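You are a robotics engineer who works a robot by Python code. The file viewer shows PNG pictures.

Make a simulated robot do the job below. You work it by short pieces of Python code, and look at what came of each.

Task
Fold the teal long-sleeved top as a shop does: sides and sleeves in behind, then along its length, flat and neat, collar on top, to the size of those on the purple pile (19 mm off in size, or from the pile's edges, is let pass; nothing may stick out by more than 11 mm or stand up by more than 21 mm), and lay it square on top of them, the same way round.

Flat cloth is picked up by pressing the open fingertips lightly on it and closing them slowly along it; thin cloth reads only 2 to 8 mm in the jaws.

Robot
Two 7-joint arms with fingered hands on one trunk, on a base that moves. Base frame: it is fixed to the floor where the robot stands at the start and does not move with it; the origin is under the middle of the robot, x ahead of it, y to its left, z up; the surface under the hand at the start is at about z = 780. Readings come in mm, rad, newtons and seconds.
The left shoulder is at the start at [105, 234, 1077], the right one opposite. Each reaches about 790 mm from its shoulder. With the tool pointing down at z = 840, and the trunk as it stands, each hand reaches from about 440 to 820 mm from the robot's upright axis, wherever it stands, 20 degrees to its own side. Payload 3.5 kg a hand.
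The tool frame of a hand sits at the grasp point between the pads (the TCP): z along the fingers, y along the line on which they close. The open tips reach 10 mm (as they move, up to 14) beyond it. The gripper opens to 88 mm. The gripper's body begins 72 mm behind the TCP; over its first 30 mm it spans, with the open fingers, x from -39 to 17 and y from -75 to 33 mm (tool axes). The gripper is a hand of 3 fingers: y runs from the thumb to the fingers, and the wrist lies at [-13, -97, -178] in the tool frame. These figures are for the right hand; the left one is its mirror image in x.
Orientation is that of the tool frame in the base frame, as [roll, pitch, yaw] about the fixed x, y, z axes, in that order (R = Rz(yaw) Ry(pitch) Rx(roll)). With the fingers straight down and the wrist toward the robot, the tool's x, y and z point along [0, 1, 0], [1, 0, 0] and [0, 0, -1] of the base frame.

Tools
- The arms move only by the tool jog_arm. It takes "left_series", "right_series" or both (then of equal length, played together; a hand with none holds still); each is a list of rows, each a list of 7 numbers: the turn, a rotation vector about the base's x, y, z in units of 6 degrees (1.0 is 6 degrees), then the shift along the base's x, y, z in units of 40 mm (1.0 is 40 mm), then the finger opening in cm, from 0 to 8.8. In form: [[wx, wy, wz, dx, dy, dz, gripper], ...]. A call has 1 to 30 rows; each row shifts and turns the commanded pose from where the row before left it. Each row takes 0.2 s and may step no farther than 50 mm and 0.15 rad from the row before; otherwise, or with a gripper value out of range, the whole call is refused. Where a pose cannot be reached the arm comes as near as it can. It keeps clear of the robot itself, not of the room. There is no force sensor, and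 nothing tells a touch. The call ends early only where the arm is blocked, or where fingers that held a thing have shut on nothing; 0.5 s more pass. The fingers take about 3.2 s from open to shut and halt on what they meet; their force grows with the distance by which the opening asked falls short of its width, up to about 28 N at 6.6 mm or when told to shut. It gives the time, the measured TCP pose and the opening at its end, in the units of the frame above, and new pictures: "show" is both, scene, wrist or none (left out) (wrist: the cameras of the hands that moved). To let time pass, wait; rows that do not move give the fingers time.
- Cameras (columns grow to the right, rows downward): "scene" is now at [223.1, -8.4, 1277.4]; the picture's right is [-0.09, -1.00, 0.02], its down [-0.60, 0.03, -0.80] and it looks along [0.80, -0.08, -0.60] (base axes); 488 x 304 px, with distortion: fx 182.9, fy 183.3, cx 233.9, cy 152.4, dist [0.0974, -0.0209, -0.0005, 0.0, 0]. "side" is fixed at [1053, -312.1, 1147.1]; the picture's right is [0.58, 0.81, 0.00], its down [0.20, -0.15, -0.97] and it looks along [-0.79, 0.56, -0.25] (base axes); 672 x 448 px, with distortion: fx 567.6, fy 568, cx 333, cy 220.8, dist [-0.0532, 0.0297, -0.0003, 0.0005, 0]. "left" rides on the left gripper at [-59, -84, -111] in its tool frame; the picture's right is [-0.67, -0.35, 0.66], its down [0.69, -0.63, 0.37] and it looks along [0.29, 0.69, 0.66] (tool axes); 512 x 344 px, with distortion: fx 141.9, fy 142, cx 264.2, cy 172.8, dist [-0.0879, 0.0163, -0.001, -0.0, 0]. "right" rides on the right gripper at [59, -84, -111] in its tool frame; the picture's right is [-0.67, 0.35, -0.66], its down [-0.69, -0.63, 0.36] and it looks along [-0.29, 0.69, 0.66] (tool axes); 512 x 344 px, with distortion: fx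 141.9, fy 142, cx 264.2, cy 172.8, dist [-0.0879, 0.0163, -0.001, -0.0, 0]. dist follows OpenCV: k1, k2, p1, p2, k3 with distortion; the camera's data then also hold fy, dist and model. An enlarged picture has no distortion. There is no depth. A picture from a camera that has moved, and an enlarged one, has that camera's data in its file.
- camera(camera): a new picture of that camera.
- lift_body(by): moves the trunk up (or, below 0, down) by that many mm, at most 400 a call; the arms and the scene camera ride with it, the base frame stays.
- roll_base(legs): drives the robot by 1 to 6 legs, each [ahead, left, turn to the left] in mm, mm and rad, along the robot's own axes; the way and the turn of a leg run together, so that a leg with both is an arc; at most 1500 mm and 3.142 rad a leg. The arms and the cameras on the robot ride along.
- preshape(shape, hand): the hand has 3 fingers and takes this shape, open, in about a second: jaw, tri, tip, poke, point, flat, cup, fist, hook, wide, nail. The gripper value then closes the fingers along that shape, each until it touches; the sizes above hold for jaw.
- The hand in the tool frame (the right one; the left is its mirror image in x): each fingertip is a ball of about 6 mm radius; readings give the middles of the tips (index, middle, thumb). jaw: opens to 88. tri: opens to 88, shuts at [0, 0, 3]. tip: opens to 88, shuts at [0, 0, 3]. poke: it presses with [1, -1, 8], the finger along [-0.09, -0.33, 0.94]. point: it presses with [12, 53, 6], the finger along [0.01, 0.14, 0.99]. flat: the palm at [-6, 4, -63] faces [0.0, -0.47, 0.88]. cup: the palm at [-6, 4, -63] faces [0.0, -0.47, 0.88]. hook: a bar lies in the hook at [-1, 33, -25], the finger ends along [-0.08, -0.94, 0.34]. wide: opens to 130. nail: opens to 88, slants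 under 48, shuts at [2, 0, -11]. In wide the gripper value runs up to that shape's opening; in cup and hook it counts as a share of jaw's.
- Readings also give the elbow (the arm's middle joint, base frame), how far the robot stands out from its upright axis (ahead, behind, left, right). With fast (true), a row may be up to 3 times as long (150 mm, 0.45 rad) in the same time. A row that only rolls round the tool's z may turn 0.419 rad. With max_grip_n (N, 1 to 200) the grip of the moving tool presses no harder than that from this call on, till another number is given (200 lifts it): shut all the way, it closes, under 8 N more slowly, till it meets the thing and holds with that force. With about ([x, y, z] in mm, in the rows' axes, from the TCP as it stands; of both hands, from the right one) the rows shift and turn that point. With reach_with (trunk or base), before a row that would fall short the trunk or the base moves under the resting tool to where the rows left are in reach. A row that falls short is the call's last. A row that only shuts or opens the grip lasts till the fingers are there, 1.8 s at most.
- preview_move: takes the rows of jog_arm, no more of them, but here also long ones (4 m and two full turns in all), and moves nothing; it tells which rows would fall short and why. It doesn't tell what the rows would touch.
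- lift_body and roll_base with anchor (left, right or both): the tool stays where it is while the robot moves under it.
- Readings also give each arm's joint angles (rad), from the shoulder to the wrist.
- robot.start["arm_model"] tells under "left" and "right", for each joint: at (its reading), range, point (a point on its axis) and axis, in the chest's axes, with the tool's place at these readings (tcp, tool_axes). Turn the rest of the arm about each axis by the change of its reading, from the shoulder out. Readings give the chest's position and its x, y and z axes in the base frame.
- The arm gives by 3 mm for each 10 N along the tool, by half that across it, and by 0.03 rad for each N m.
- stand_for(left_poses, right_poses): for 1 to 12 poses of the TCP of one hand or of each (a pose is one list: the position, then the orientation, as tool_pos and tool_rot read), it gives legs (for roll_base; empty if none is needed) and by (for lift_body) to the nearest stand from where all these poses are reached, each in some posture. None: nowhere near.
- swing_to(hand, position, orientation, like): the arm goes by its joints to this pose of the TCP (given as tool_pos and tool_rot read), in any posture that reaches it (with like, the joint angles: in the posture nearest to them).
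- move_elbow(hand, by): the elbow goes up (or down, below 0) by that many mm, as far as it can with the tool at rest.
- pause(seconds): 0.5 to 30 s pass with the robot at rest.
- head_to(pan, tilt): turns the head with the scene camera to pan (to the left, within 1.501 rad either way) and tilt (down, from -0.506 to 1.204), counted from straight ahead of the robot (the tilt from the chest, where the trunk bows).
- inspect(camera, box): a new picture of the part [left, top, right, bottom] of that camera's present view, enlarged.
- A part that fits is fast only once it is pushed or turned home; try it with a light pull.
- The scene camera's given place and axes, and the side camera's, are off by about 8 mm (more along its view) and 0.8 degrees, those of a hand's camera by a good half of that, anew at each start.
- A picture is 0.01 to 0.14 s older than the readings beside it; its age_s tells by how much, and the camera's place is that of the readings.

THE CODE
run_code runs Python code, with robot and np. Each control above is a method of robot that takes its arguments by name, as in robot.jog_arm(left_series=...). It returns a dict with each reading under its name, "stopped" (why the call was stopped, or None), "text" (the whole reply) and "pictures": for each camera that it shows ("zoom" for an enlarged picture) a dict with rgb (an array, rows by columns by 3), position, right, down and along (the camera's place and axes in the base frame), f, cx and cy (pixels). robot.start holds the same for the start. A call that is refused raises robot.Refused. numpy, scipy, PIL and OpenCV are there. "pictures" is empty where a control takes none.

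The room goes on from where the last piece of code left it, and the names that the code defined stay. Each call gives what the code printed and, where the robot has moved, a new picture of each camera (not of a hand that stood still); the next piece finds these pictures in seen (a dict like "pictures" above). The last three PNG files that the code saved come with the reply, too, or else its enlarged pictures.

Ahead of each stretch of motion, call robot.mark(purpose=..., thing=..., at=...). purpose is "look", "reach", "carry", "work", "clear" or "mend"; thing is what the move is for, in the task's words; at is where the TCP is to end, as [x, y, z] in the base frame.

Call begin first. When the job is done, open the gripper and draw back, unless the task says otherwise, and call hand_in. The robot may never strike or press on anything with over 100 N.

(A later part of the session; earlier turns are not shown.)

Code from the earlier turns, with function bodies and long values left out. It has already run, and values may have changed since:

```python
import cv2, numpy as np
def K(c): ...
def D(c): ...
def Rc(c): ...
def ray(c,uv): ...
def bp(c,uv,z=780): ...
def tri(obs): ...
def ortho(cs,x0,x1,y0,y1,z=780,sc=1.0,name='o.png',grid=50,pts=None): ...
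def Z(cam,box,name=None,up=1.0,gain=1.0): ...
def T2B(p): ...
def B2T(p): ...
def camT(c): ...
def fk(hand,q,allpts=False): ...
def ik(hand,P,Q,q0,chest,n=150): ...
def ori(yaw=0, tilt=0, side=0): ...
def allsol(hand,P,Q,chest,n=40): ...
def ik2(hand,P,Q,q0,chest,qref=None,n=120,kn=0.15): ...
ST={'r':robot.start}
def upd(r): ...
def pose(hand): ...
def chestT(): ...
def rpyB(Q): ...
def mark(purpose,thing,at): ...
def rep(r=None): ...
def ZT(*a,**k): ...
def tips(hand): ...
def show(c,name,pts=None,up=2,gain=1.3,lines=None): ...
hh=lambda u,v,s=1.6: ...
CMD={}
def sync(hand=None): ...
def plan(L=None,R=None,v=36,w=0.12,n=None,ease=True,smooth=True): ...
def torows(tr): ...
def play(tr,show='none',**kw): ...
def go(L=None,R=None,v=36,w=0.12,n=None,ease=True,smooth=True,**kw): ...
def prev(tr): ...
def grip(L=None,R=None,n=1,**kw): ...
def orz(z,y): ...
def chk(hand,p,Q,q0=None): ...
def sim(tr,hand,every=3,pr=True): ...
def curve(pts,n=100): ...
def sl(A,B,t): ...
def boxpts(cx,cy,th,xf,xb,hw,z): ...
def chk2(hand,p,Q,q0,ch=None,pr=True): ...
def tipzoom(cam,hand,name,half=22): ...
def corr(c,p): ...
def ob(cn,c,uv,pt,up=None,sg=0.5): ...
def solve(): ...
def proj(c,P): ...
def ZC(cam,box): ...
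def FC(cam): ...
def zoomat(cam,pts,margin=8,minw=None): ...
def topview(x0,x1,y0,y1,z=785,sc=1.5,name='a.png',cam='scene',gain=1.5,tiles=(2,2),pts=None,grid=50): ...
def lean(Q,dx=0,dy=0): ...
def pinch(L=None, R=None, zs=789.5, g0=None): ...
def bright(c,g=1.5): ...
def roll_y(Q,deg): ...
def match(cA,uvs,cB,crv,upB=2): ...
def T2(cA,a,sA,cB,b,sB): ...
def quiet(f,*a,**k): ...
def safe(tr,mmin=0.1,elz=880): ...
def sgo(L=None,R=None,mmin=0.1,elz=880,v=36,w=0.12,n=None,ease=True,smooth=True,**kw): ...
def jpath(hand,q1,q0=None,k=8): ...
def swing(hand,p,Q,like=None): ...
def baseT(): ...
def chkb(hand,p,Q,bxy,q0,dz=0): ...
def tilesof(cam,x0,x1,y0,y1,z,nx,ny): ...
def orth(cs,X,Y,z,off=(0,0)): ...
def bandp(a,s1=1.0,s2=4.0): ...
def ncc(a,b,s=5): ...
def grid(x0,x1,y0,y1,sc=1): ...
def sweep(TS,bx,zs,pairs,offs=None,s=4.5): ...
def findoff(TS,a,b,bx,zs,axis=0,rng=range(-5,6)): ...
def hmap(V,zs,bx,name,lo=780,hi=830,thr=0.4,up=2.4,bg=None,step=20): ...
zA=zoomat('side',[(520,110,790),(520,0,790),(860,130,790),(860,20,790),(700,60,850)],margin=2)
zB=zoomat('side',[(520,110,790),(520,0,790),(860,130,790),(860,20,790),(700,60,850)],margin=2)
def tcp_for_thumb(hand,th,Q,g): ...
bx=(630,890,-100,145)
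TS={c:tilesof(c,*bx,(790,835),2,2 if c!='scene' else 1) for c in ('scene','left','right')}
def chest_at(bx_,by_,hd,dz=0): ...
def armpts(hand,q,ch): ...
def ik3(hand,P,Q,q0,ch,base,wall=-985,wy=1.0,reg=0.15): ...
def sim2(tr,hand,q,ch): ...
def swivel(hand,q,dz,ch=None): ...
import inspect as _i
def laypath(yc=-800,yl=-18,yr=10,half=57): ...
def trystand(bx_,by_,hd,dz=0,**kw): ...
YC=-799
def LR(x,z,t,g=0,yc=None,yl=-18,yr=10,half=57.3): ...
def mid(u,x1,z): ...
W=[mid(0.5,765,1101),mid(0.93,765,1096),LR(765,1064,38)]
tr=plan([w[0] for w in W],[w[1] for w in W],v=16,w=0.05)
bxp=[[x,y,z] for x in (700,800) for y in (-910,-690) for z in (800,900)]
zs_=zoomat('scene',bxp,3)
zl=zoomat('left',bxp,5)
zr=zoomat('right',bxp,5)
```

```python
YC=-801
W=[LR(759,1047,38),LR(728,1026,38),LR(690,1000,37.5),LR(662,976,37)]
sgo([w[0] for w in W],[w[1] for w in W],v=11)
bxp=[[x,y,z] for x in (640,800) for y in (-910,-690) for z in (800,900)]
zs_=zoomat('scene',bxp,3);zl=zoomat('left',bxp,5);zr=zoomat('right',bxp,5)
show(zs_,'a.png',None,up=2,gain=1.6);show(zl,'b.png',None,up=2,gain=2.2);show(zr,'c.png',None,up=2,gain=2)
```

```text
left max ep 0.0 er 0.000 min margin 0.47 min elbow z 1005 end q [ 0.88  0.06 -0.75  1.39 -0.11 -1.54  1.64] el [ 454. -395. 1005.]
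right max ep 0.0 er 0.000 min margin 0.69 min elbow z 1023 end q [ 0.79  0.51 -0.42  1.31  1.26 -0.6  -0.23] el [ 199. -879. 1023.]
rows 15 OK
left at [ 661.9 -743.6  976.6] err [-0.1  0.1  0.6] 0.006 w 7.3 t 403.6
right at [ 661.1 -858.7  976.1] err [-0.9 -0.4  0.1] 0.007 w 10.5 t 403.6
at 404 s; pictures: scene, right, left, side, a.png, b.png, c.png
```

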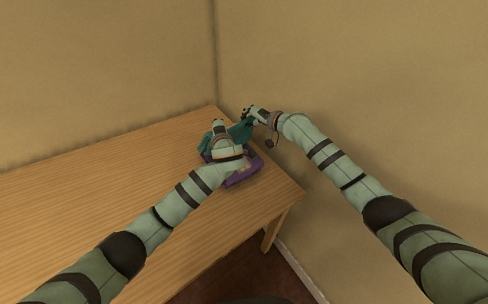

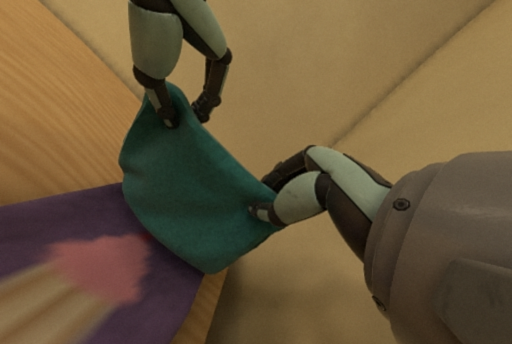

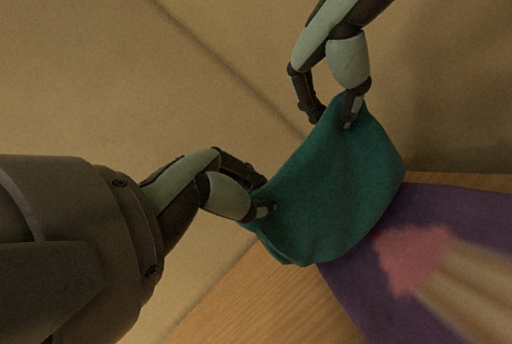

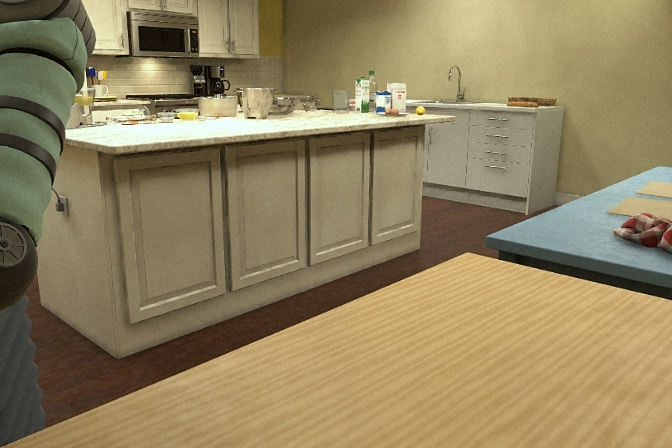

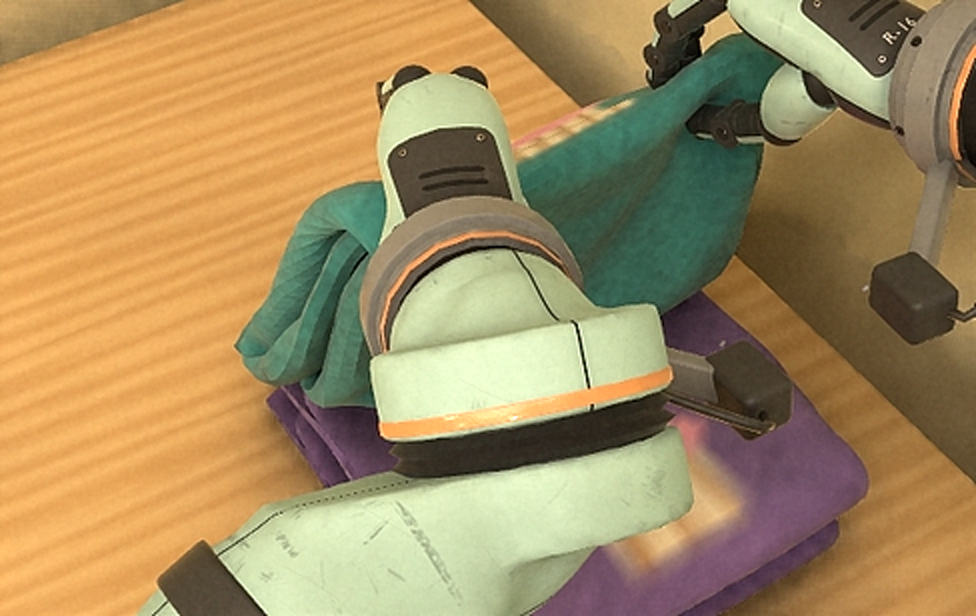

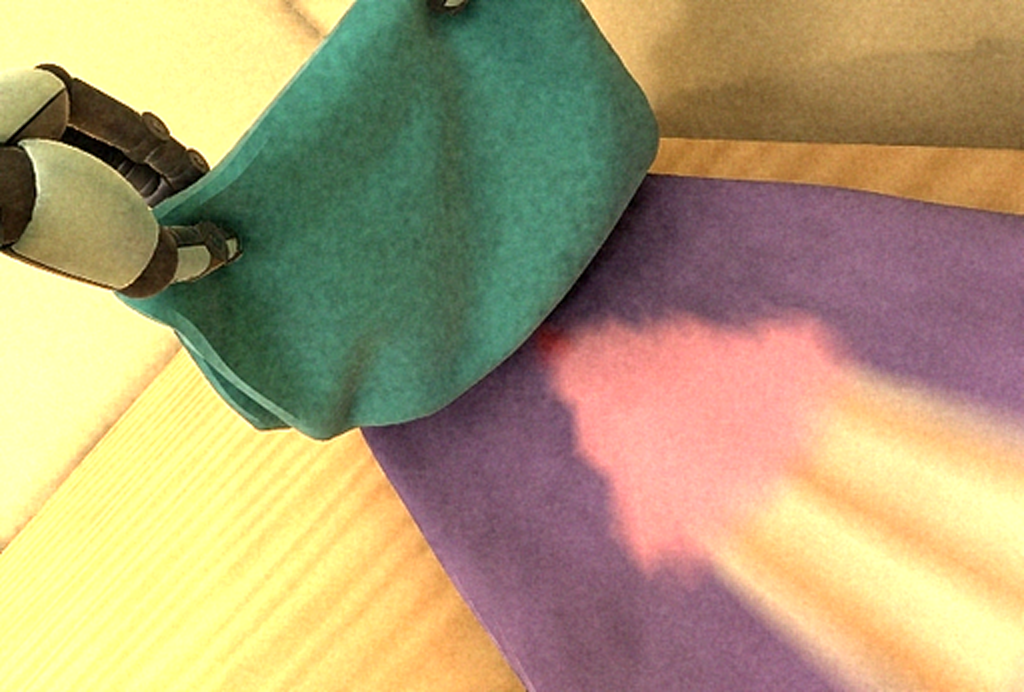

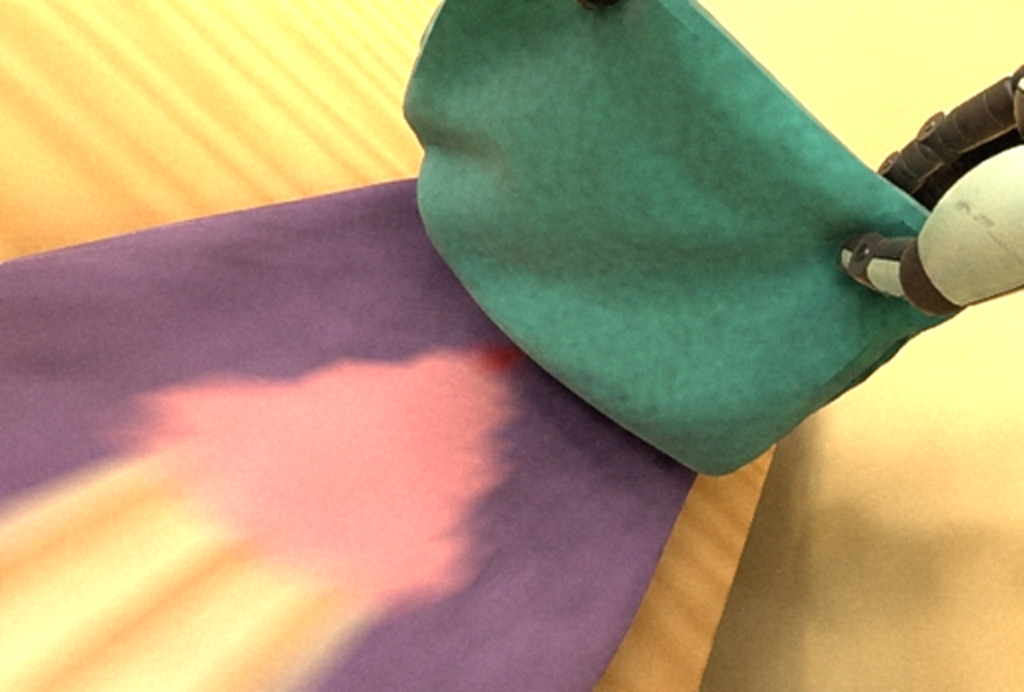

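```python
z1=zoomat('scene',[[740,-705,840]],3)
show(z1,'a.png',None,up=2.4,gain=1.8)
for nm,uv in dict(a=(305,388),b=(268,397),c=(237,347)).items():
    print(nm,[bp(zs_,hh(uv[0],uv[1],2),z).round() for z in (817,825,840,860)])
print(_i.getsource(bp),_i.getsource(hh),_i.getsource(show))
```

```text
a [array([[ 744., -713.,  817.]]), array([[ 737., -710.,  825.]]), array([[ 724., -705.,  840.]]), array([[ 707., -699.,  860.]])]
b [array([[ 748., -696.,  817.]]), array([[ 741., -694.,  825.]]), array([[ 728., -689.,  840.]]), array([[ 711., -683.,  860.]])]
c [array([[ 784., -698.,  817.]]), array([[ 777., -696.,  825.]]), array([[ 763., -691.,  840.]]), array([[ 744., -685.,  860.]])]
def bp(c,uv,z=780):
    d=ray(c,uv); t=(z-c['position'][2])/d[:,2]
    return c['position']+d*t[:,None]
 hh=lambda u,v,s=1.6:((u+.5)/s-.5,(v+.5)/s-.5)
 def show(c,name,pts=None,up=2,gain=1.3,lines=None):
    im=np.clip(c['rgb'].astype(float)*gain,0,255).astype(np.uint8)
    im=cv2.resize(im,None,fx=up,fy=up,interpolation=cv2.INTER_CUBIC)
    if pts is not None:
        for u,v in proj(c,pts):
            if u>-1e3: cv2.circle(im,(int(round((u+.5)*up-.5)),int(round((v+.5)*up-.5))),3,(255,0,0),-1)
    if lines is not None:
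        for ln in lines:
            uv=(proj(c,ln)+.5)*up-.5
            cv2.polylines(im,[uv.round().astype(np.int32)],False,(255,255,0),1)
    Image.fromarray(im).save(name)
at 404 s; pictures: a.png
```

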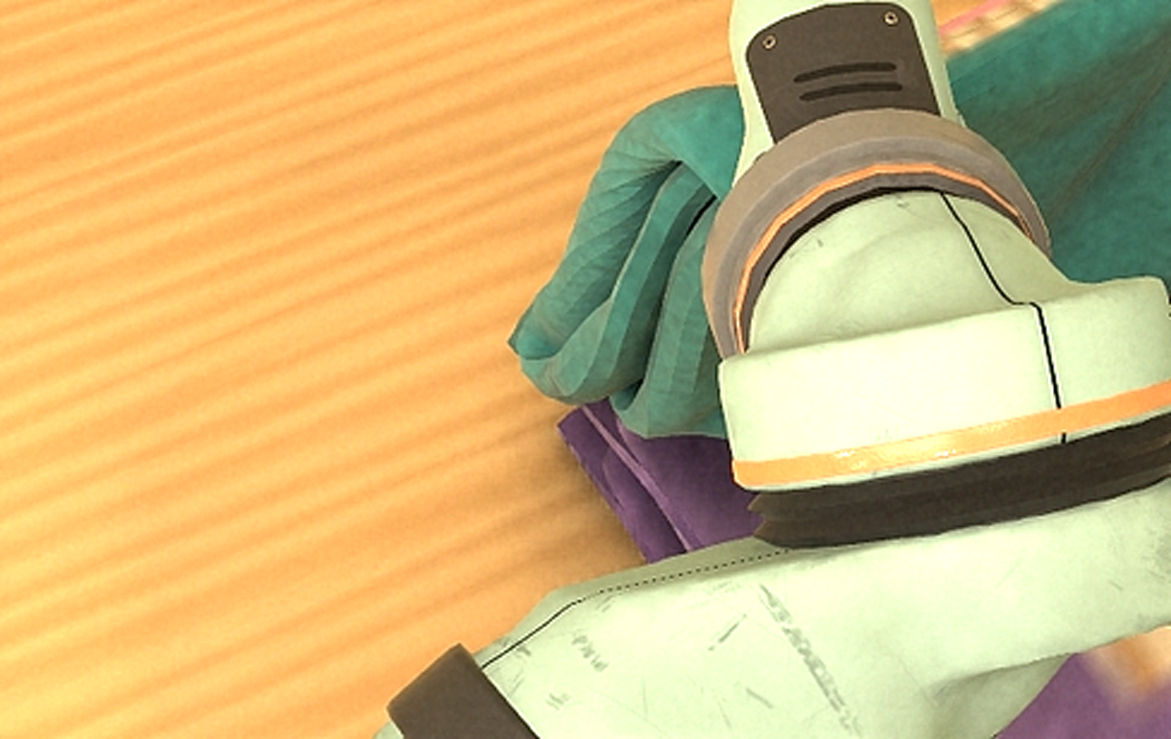

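```python
YC=-802
W=[LR(636,947,36.5),LR(610,915,36),LR(582,880,35)]
tr=plan([w[0] for w in W],[w[1] for w in W],v=12)
for h in tr:
    o=sim2(tr,h,np.array(ST['r'][h+'_joint angles']),chestT());print(h,'ely',min(a[4][1] for a in o),'wy',min(a[5][1] for a in o))
if safe(tr): play(tr)
rep()
bxp=[[x,y,z] for x in (520,800) for y in (-910,-690) for z in (800,880)]
zs_=zoomat('scene',bxp,3);zl=zoomat('left',bxp,5);zr=zoomat('right',bxp,5)
show(zs_,'a.png',None,up=2.2,gain=1.6);show(zl,'b.png',None,up=2,gain=2.2);show(zr,'c.png',None,up=2,gain=2)
```

```text
left ely -397.722034705984 wy -676.5868449559489
right ely -880.4615276841398 wy -903.7003025258377
left max ep 0.0 er 0.000 min margin 0.37 min elbow z 967 end q [ 0.7  -0.03 -0.92  1.32 -0.28 -1.56  1.83] el [ 402. -390.  967.]
right max ep 0.0 er 0.000 min margin 0.92 min elbow z 983 end q [ 0.52  0.58 -0.46  1.45  1.32 -0.46 -0.41] el [ 120. -878.  983.]
rows 12 OK
left at [ 582.1 -744.2  879.8] err [ 0.1  0.5 -0.2] 0.005 w 7.0 t 406.5
right at [ 581.1 -859.1  880.2] err [-0.9  0.2  0.2] 0.001 w 10.5 t 406.5
t 406.5 stopped None
left [ 582.1 -744.2  879.8] y [ 0.78 -0.25  0.57] z [ 0.55 -0.17 -0.82] w 7.0 q [ 0.71 -0.02 -0.94  1.33 -0.26 -1.59  1.85] el [ 405. -388.  968.]
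right [ 581.1 -859.1  880.2] y [0.81 0.14 0.57] z [ 0.56  0.1  -0.82] w 10.5 q [ 0.5   0.59 -0.45  1.47  1.31 -0.47 -0.39] el [ 116. -878.  983.]
at 407 s; pictures: scene, right, left, side, a.png, b.png, c.png
```

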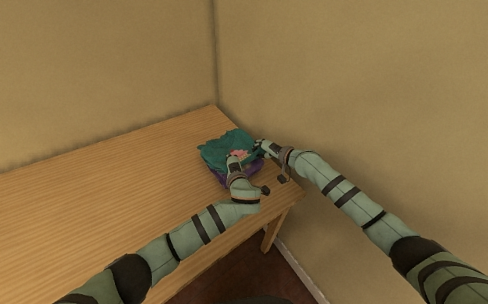

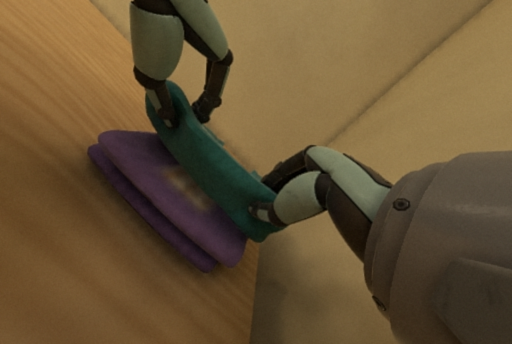

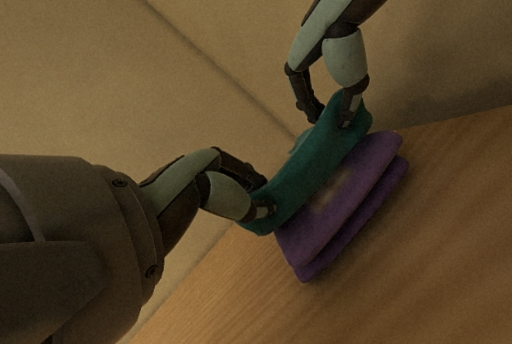

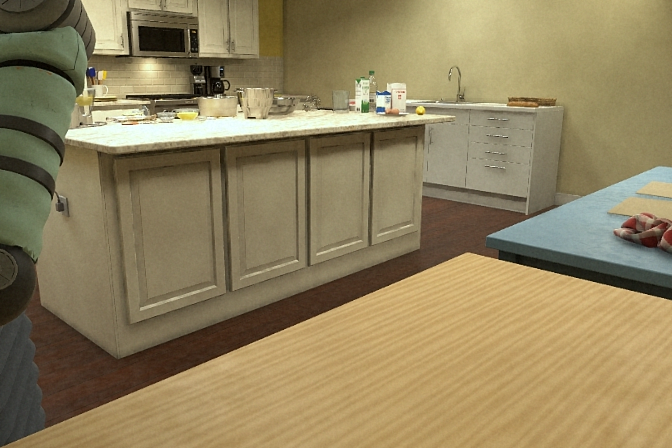

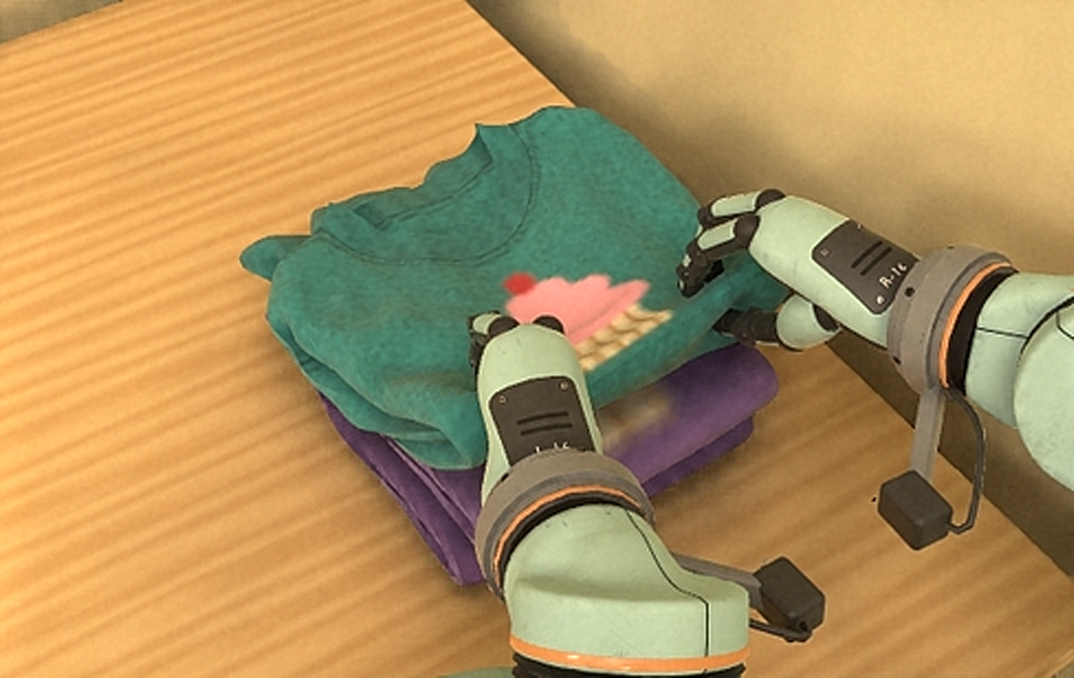

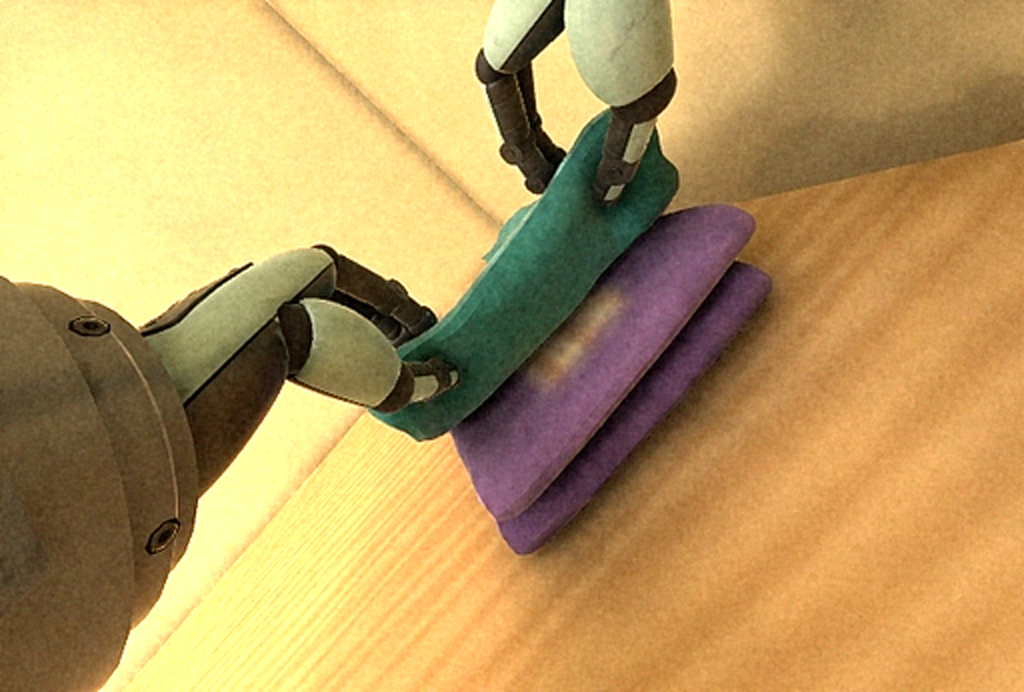

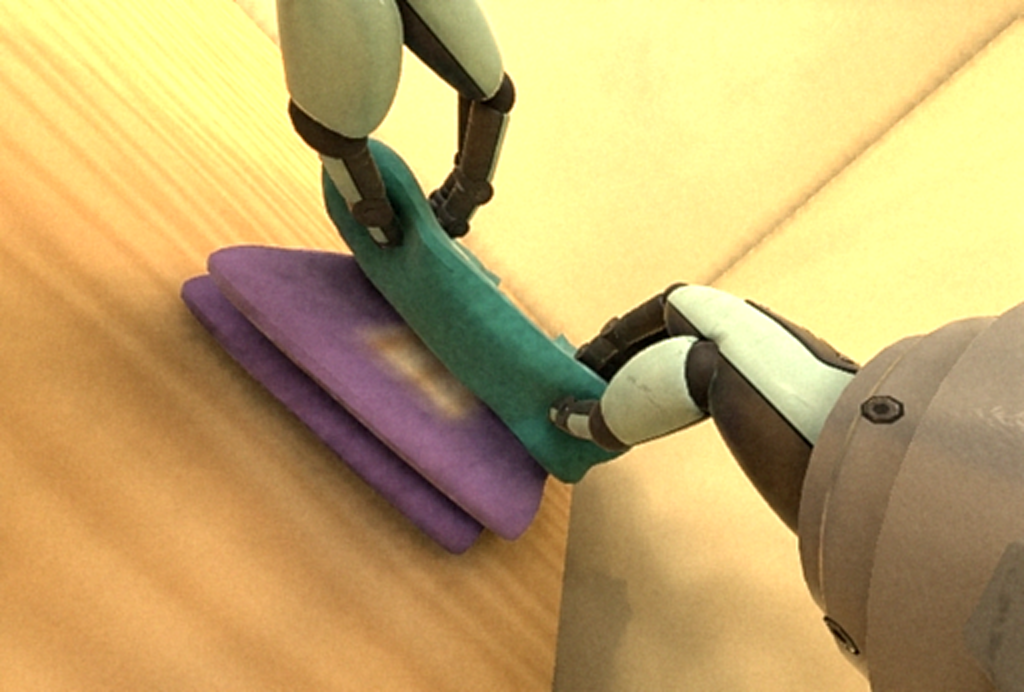

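```python
topview(500,840,-970,-630,z=822,sc=2.5,name='a.png',gain=1.7,tiles=(1,1),grid=20)
topview(500,840,-970,-630,z=850,sc=2.5,name='b.png',gain=1.7,tiles=(1,1),grid=20)
z1=zoomat('scene',[[740,-725,840]],3)
show(z1,'c.png',None,up=2.4,gain=1.8)
```

```text
at 408 s; pictures: a.png, b.png, c.png
```

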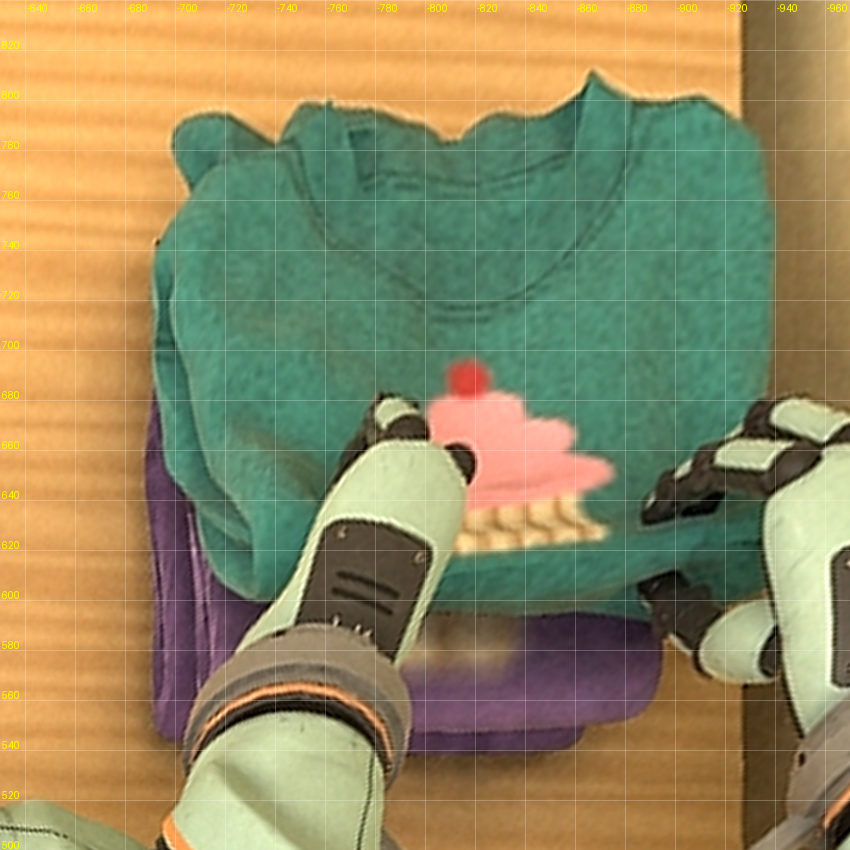

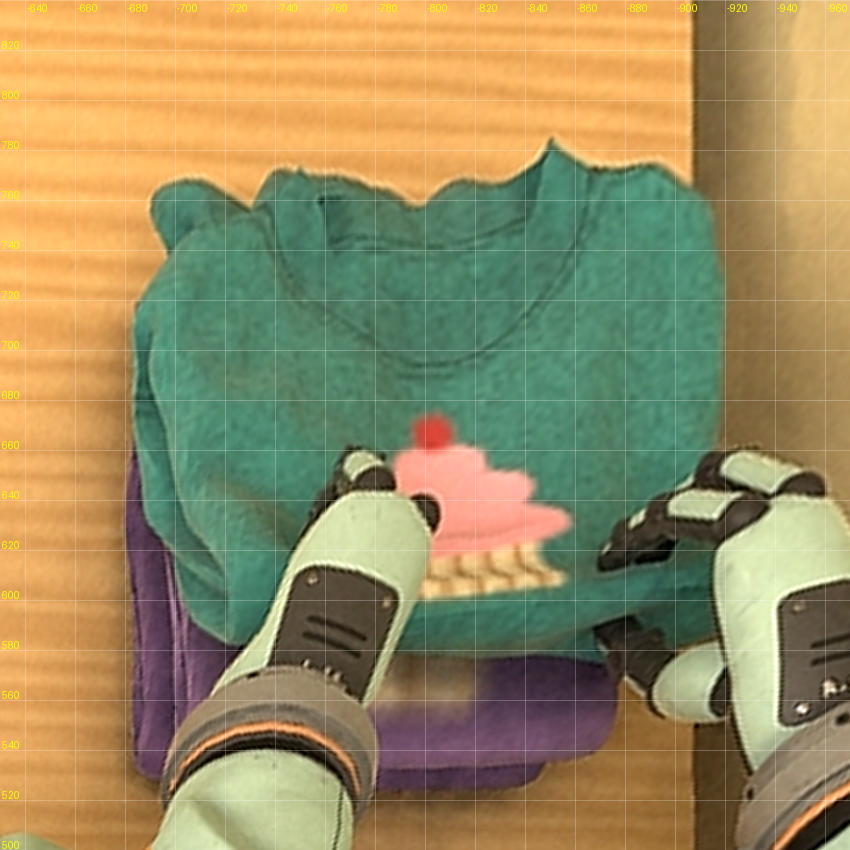

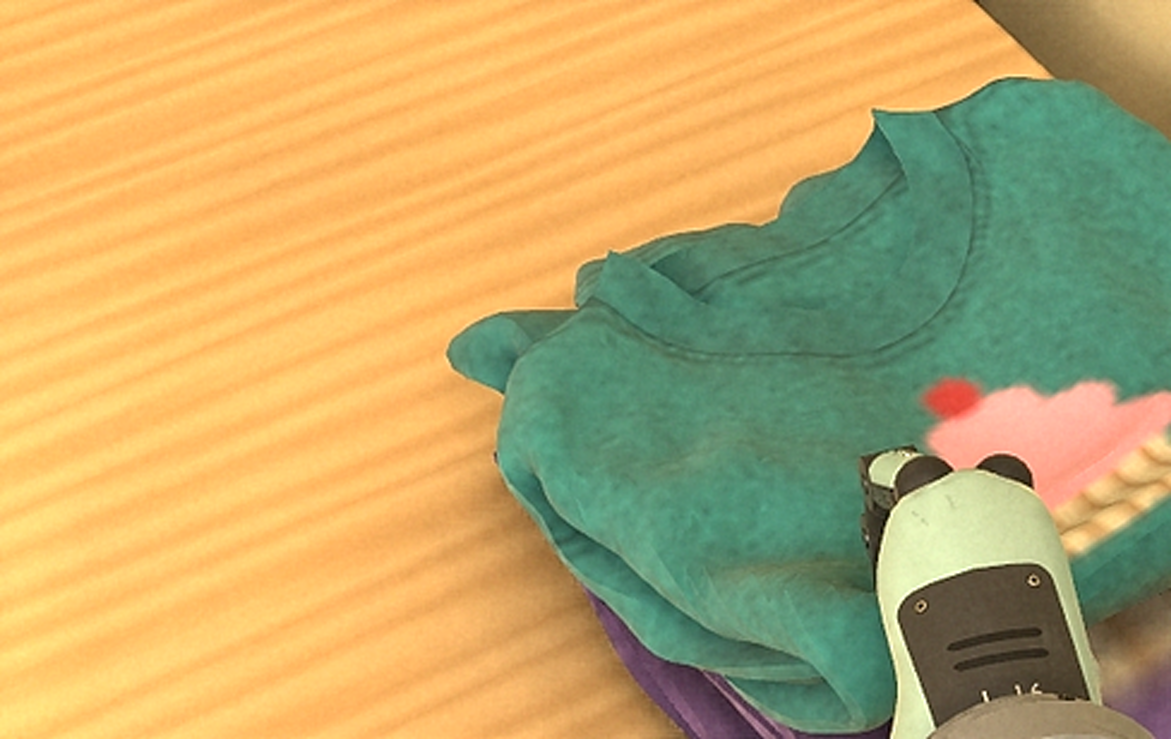

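```python
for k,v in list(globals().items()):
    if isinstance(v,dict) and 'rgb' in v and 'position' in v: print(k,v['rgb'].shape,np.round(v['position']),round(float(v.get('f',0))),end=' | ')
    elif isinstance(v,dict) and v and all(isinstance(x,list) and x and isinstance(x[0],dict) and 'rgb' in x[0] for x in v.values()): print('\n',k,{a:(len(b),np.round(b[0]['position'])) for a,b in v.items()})
print(bx)
```

```text
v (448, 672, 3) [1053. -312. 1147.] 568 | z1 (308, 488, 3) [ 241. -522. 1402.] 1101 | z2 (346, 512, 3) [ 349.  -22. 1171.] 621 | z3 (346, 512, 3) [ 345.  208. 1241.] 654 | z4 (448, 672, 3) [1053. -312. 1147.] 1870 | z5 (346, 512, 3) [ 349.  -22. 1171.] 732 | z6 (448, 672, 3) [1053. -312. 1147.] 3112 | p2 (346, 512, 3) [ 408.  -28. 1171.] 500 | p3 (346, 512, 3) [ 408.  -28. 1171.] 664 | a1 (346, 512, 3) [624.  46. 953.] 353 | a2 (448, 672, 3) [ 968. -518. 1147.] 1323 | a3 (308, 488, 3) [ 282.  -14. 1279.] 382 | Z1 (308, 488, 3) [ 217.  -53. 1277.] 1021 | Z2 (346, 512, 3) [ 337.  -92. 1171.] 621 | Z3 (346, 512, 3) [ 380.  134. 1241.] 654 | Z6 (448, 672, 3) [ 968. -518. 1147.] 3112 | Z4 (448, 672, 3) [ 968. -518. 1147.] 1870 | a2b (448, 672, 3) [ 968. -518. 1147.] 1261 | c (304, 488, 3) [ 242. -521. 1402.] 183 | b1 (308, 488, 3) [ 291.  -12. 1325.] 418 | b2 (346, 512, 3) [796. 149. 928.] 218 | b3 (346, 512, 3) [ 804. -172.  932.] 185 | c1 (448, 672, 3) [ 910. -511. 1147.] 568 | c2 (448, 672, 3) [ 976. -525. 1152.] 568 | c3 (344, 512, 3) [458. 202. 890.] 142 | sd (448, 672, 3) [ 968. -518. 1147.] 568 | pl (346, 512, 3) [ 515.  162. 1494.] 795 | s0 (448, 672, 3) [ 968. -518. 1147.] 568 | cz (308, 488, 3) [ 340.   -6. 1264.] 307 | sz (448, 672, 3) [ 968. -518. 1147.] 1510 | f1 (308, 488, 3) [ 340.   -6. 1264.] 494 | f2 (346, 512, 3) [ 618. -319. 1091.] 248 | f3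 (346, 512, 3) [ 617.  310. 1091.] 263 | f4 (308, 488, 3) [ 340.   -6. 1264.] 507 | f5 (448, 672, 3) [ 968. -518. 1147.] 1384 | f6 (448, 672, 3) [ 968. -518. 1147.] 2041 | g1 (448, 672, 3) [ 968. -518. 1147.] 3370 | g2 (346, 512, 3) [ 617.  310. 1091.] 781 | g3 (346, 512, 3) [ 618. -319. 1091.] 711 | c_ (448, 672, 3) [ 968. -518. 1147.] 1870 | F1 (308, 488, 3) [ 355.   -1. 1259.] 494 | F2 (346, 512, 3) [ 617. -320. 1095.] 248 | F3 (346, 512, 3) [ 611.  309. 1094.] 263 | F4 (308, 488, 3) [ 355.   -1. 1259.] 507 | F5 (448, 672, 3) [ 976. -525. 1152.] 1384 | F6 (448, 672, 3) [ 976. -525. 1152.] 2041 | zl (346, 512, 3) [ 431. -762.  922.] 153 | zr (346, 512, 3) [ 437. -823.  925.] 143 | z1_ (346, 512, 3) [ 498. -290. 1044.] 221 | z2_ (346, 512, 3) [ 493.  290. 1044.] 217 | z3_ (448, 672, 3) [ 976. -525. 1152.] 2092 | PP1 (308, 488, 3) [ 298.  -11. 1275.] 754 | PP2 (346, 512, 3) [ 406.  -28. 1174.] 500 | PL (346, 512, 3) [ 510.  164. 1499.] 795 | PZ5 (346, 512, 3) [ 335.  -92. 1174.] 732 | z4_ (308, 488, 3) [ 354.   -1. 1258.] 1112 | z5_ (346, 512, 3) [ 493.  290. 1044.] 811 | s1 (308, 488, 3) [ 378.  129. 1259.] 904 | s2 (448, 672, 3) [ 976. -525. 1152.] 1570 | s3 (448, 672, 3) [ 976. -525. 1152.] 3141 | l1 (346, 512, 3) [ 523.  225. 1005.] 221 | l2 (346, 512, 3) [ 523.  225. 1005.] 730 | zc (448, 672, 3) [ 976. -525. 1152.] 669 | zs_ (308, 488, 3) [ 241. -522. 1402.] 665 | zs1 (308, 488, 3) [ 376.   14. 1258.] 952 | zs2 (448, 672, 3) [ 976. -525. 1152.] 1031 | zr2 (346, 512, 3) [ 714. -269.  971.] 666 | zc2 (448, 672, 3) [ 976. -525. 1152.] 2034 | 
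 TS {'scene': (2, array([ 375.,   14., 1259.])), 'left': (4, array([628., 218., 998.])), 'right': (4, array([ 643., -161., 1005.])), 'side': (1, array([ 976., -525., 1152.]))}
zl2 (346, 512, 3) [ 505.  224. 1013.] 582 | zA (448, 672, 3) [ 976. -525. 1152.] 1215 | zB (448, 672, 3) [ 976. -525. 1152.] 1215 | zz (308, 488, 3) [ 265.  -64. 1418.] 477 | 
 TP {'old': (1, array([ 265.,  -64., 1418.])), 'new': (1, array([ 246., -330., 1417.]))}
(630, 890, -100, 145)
at 408 s; pictures: none, as the robot has not moved
```

```python
ortho([dict(c,rgb=np.clip(c['rgb']*1.7,0,255).astype(np.uint8)) for c in TS['scene']],600,920,-140,180,z=812,sc=2.5,name='a.png',grid=20)
show(zA,'b.png',None,up=1.6,gain=1.5)
show(zB,'c.png',None,up=1.6,gain=1.5)
```

```text
at 408 s; pictures: a.png, b.png, c.png
```

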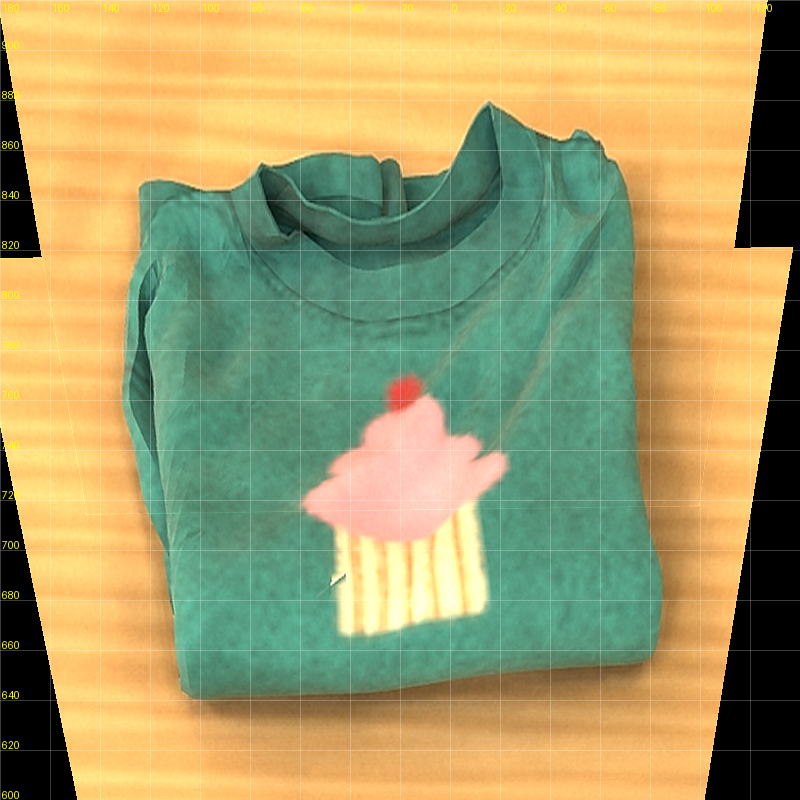

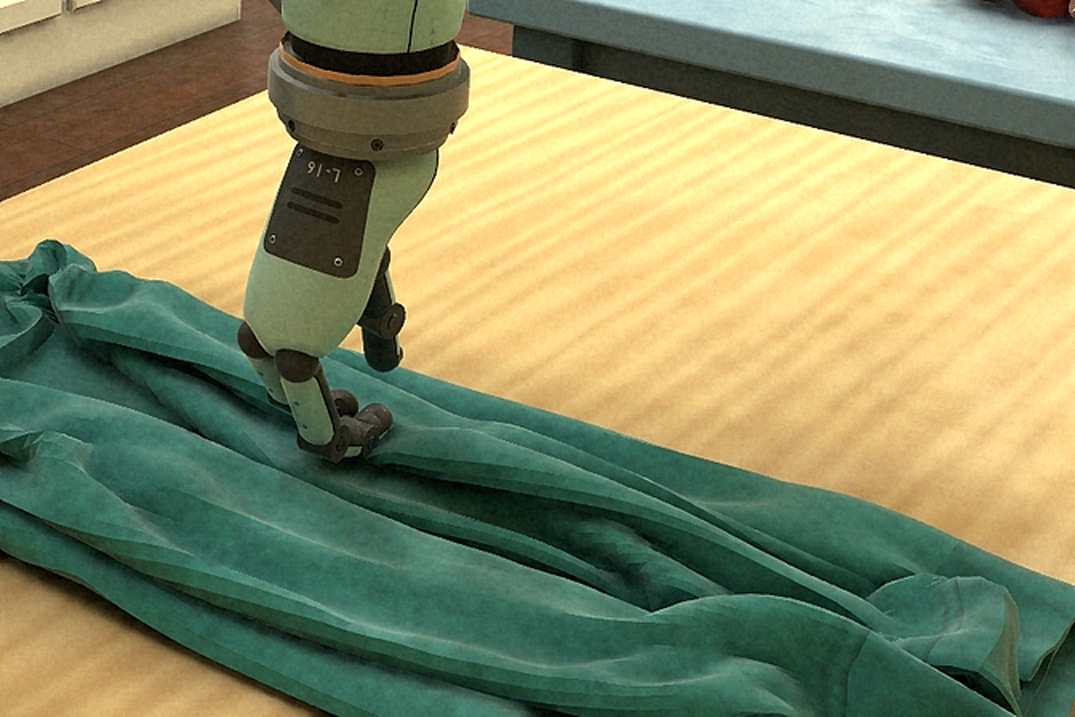

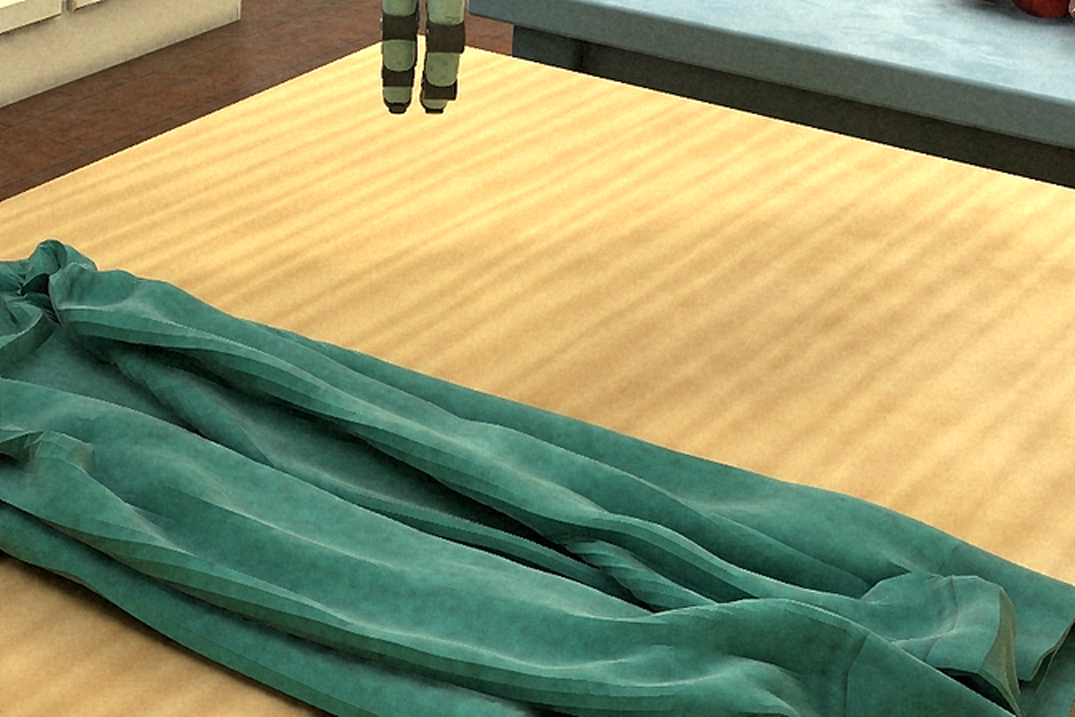

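```python
YC=-801
W=[LR(568,874,24),LR(552,868,14)]
tr=plan([w[0] for w in W],[w[1] for w in W],v=6,w=0.06)
for h in tr:
    o=sim2(tr,h,np.array(ST['r'][h+'_joint angles']),chestT());print(h,'ely',min(a[4][1] for a in o),'wy',min(a[5][1] for a in o))
if safe(tr): play(tr)
rep()
topview(500,840,-970,-630,z=850,sc=2.5,name='a.png',gain=1.7,tiles=(1,1),grid=20)
zs_=zoomat('scene',bxp,3);zl=zoomat('left',bxp,5)
show(zs_,'b.png',None,up=2.2,gain=1.6);show(zl,'c.png',None,up=2,gain=2.2)
```

```text
left ely -406.3299181298354 wy -689.271668637607
right ely -893.6943754655313 wy -902.7465086965824
left max ep 0.0 er 0.000 min margin 0.31 min elbow z 970 end q [ 0.74 -0.09 -0.79  1.36  0.14 -1.74  1.69] el [ 398. -406.  975.]
right max ep 0.0 er 0.000 min margin 0.98 min elbow z 983 end q [ 0.59  0.63 -0.49  1.53  1.15 -0.95  0.11] el [ 132. -894. 1002.]
rows 8 OK
left at [ 551.7 -743.7  868.8] err [-0.3  0.   0.8] 0.004 w 6.8 t 409.8
right at [ 551.5 -858.6  868.3] err [-0.5 -0.3  0.3] 0.004 w 10.5 t 409.8
t 409.8 stopped None
left [ 551.7 -743.7  868.8] y [ 0.92 -0.3   0.25] z [ 0.23 -0.07 -0.97] w 6.8 q [ 0.8  -0.02 -0.89  1.38  0.27 -1.81  1.81] el [ 422. -401.  986.]
right [ 551.5 -858.6  868.3] y [0.96 0.17 0.25] z [ 0.24  0.04 -0.97] w 10.5 q [ 0.58  0.64 -0.48  1.56  1.14 -0.95  0.12] el [ 129. -892. 1001.]
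at 411 s; pictures: scene, right, left, side, a.png, b.png, c.png
```

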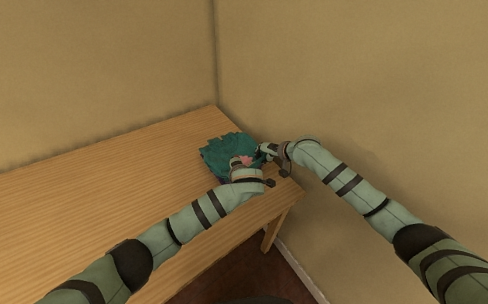

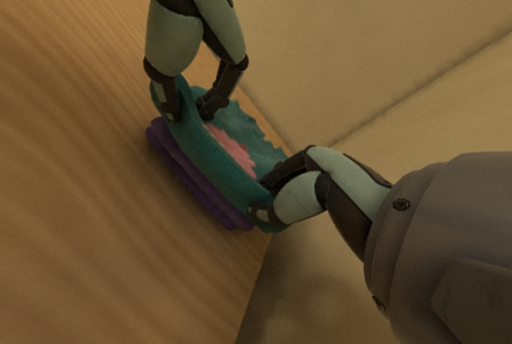

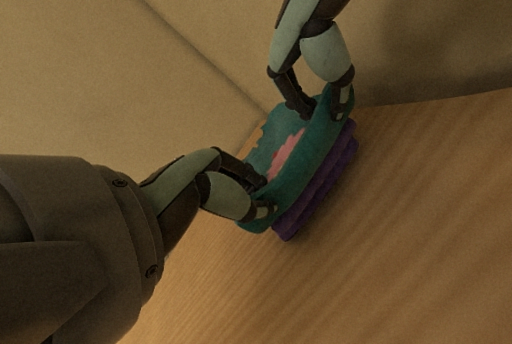

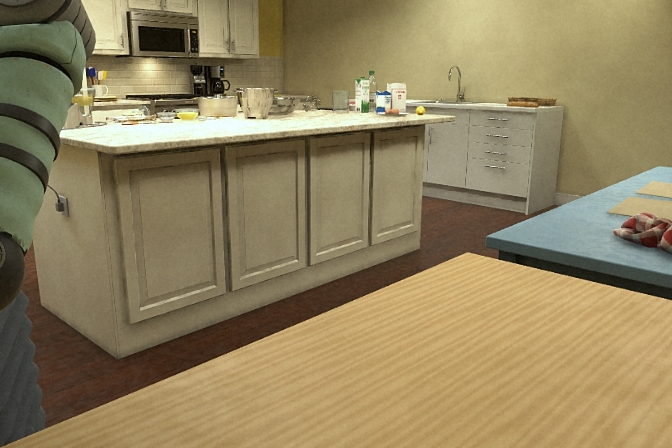

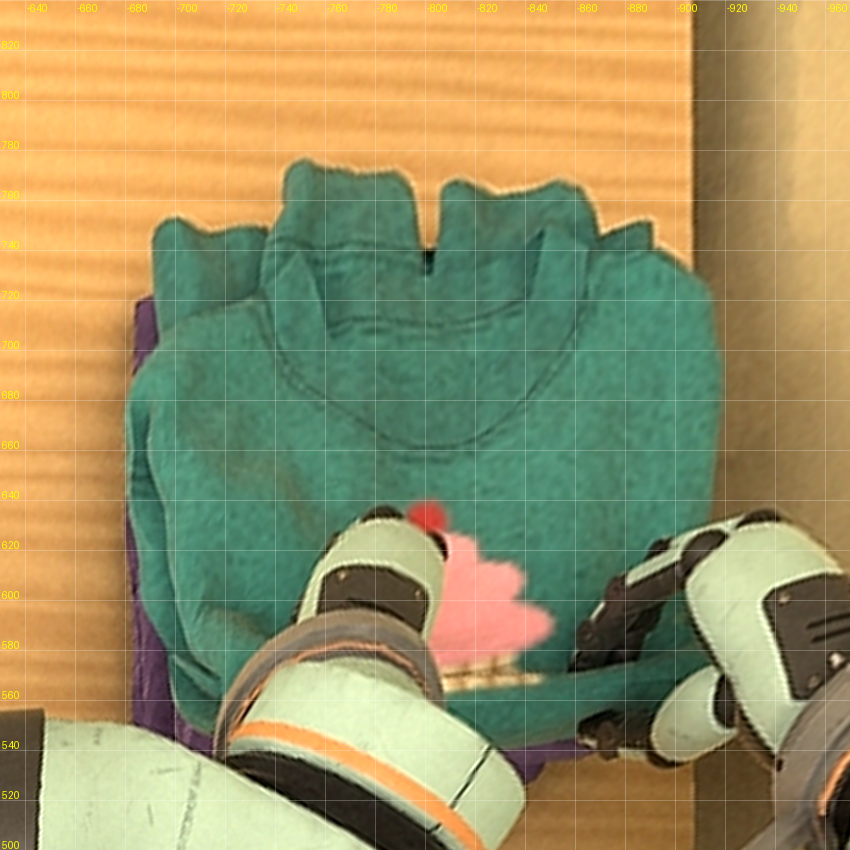

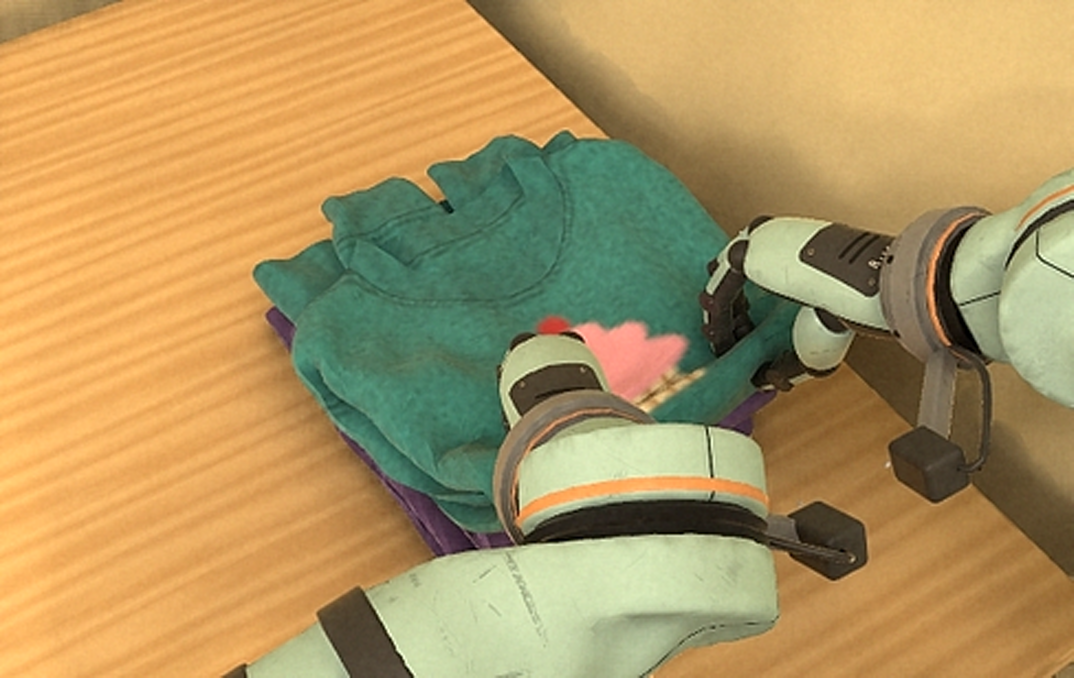

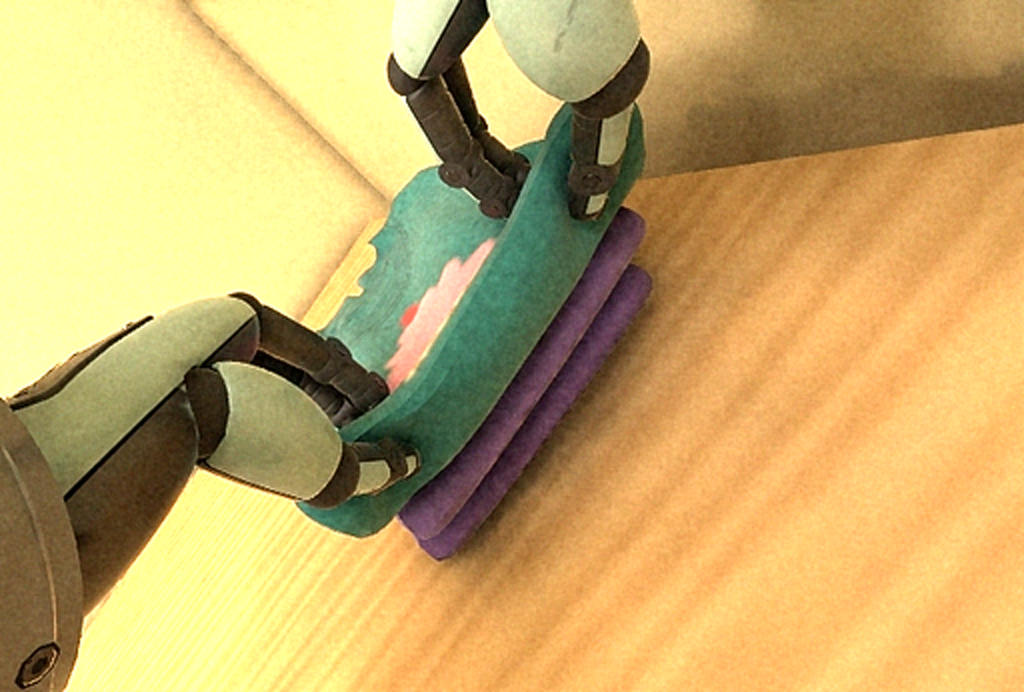

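```python
bf=[[x,y,z] for x in (700,800) for y in (-915,-690) for z in (815,860)]
zs_=zoomat('scene',bf,2);zl=zoomat('left',bf,3);zr=zoomat('right',bf,3)
show(zs_,'a.png',None,up=2.2,gain=1.7);show(zl,'b.png',None,up=2.2,gain=2.2);show(zr,'c.png',None,up=2.2,gain=2)
print(zs_['position'],zl['position'],zr['position'])
```

```text
[ 241.03 -522.38 1401.73] [ 424.05 -768.14  957.5 ] [ 432.24 -816.83  958.98]
at 415 s; pictures: a.png, b.png, c.png
```

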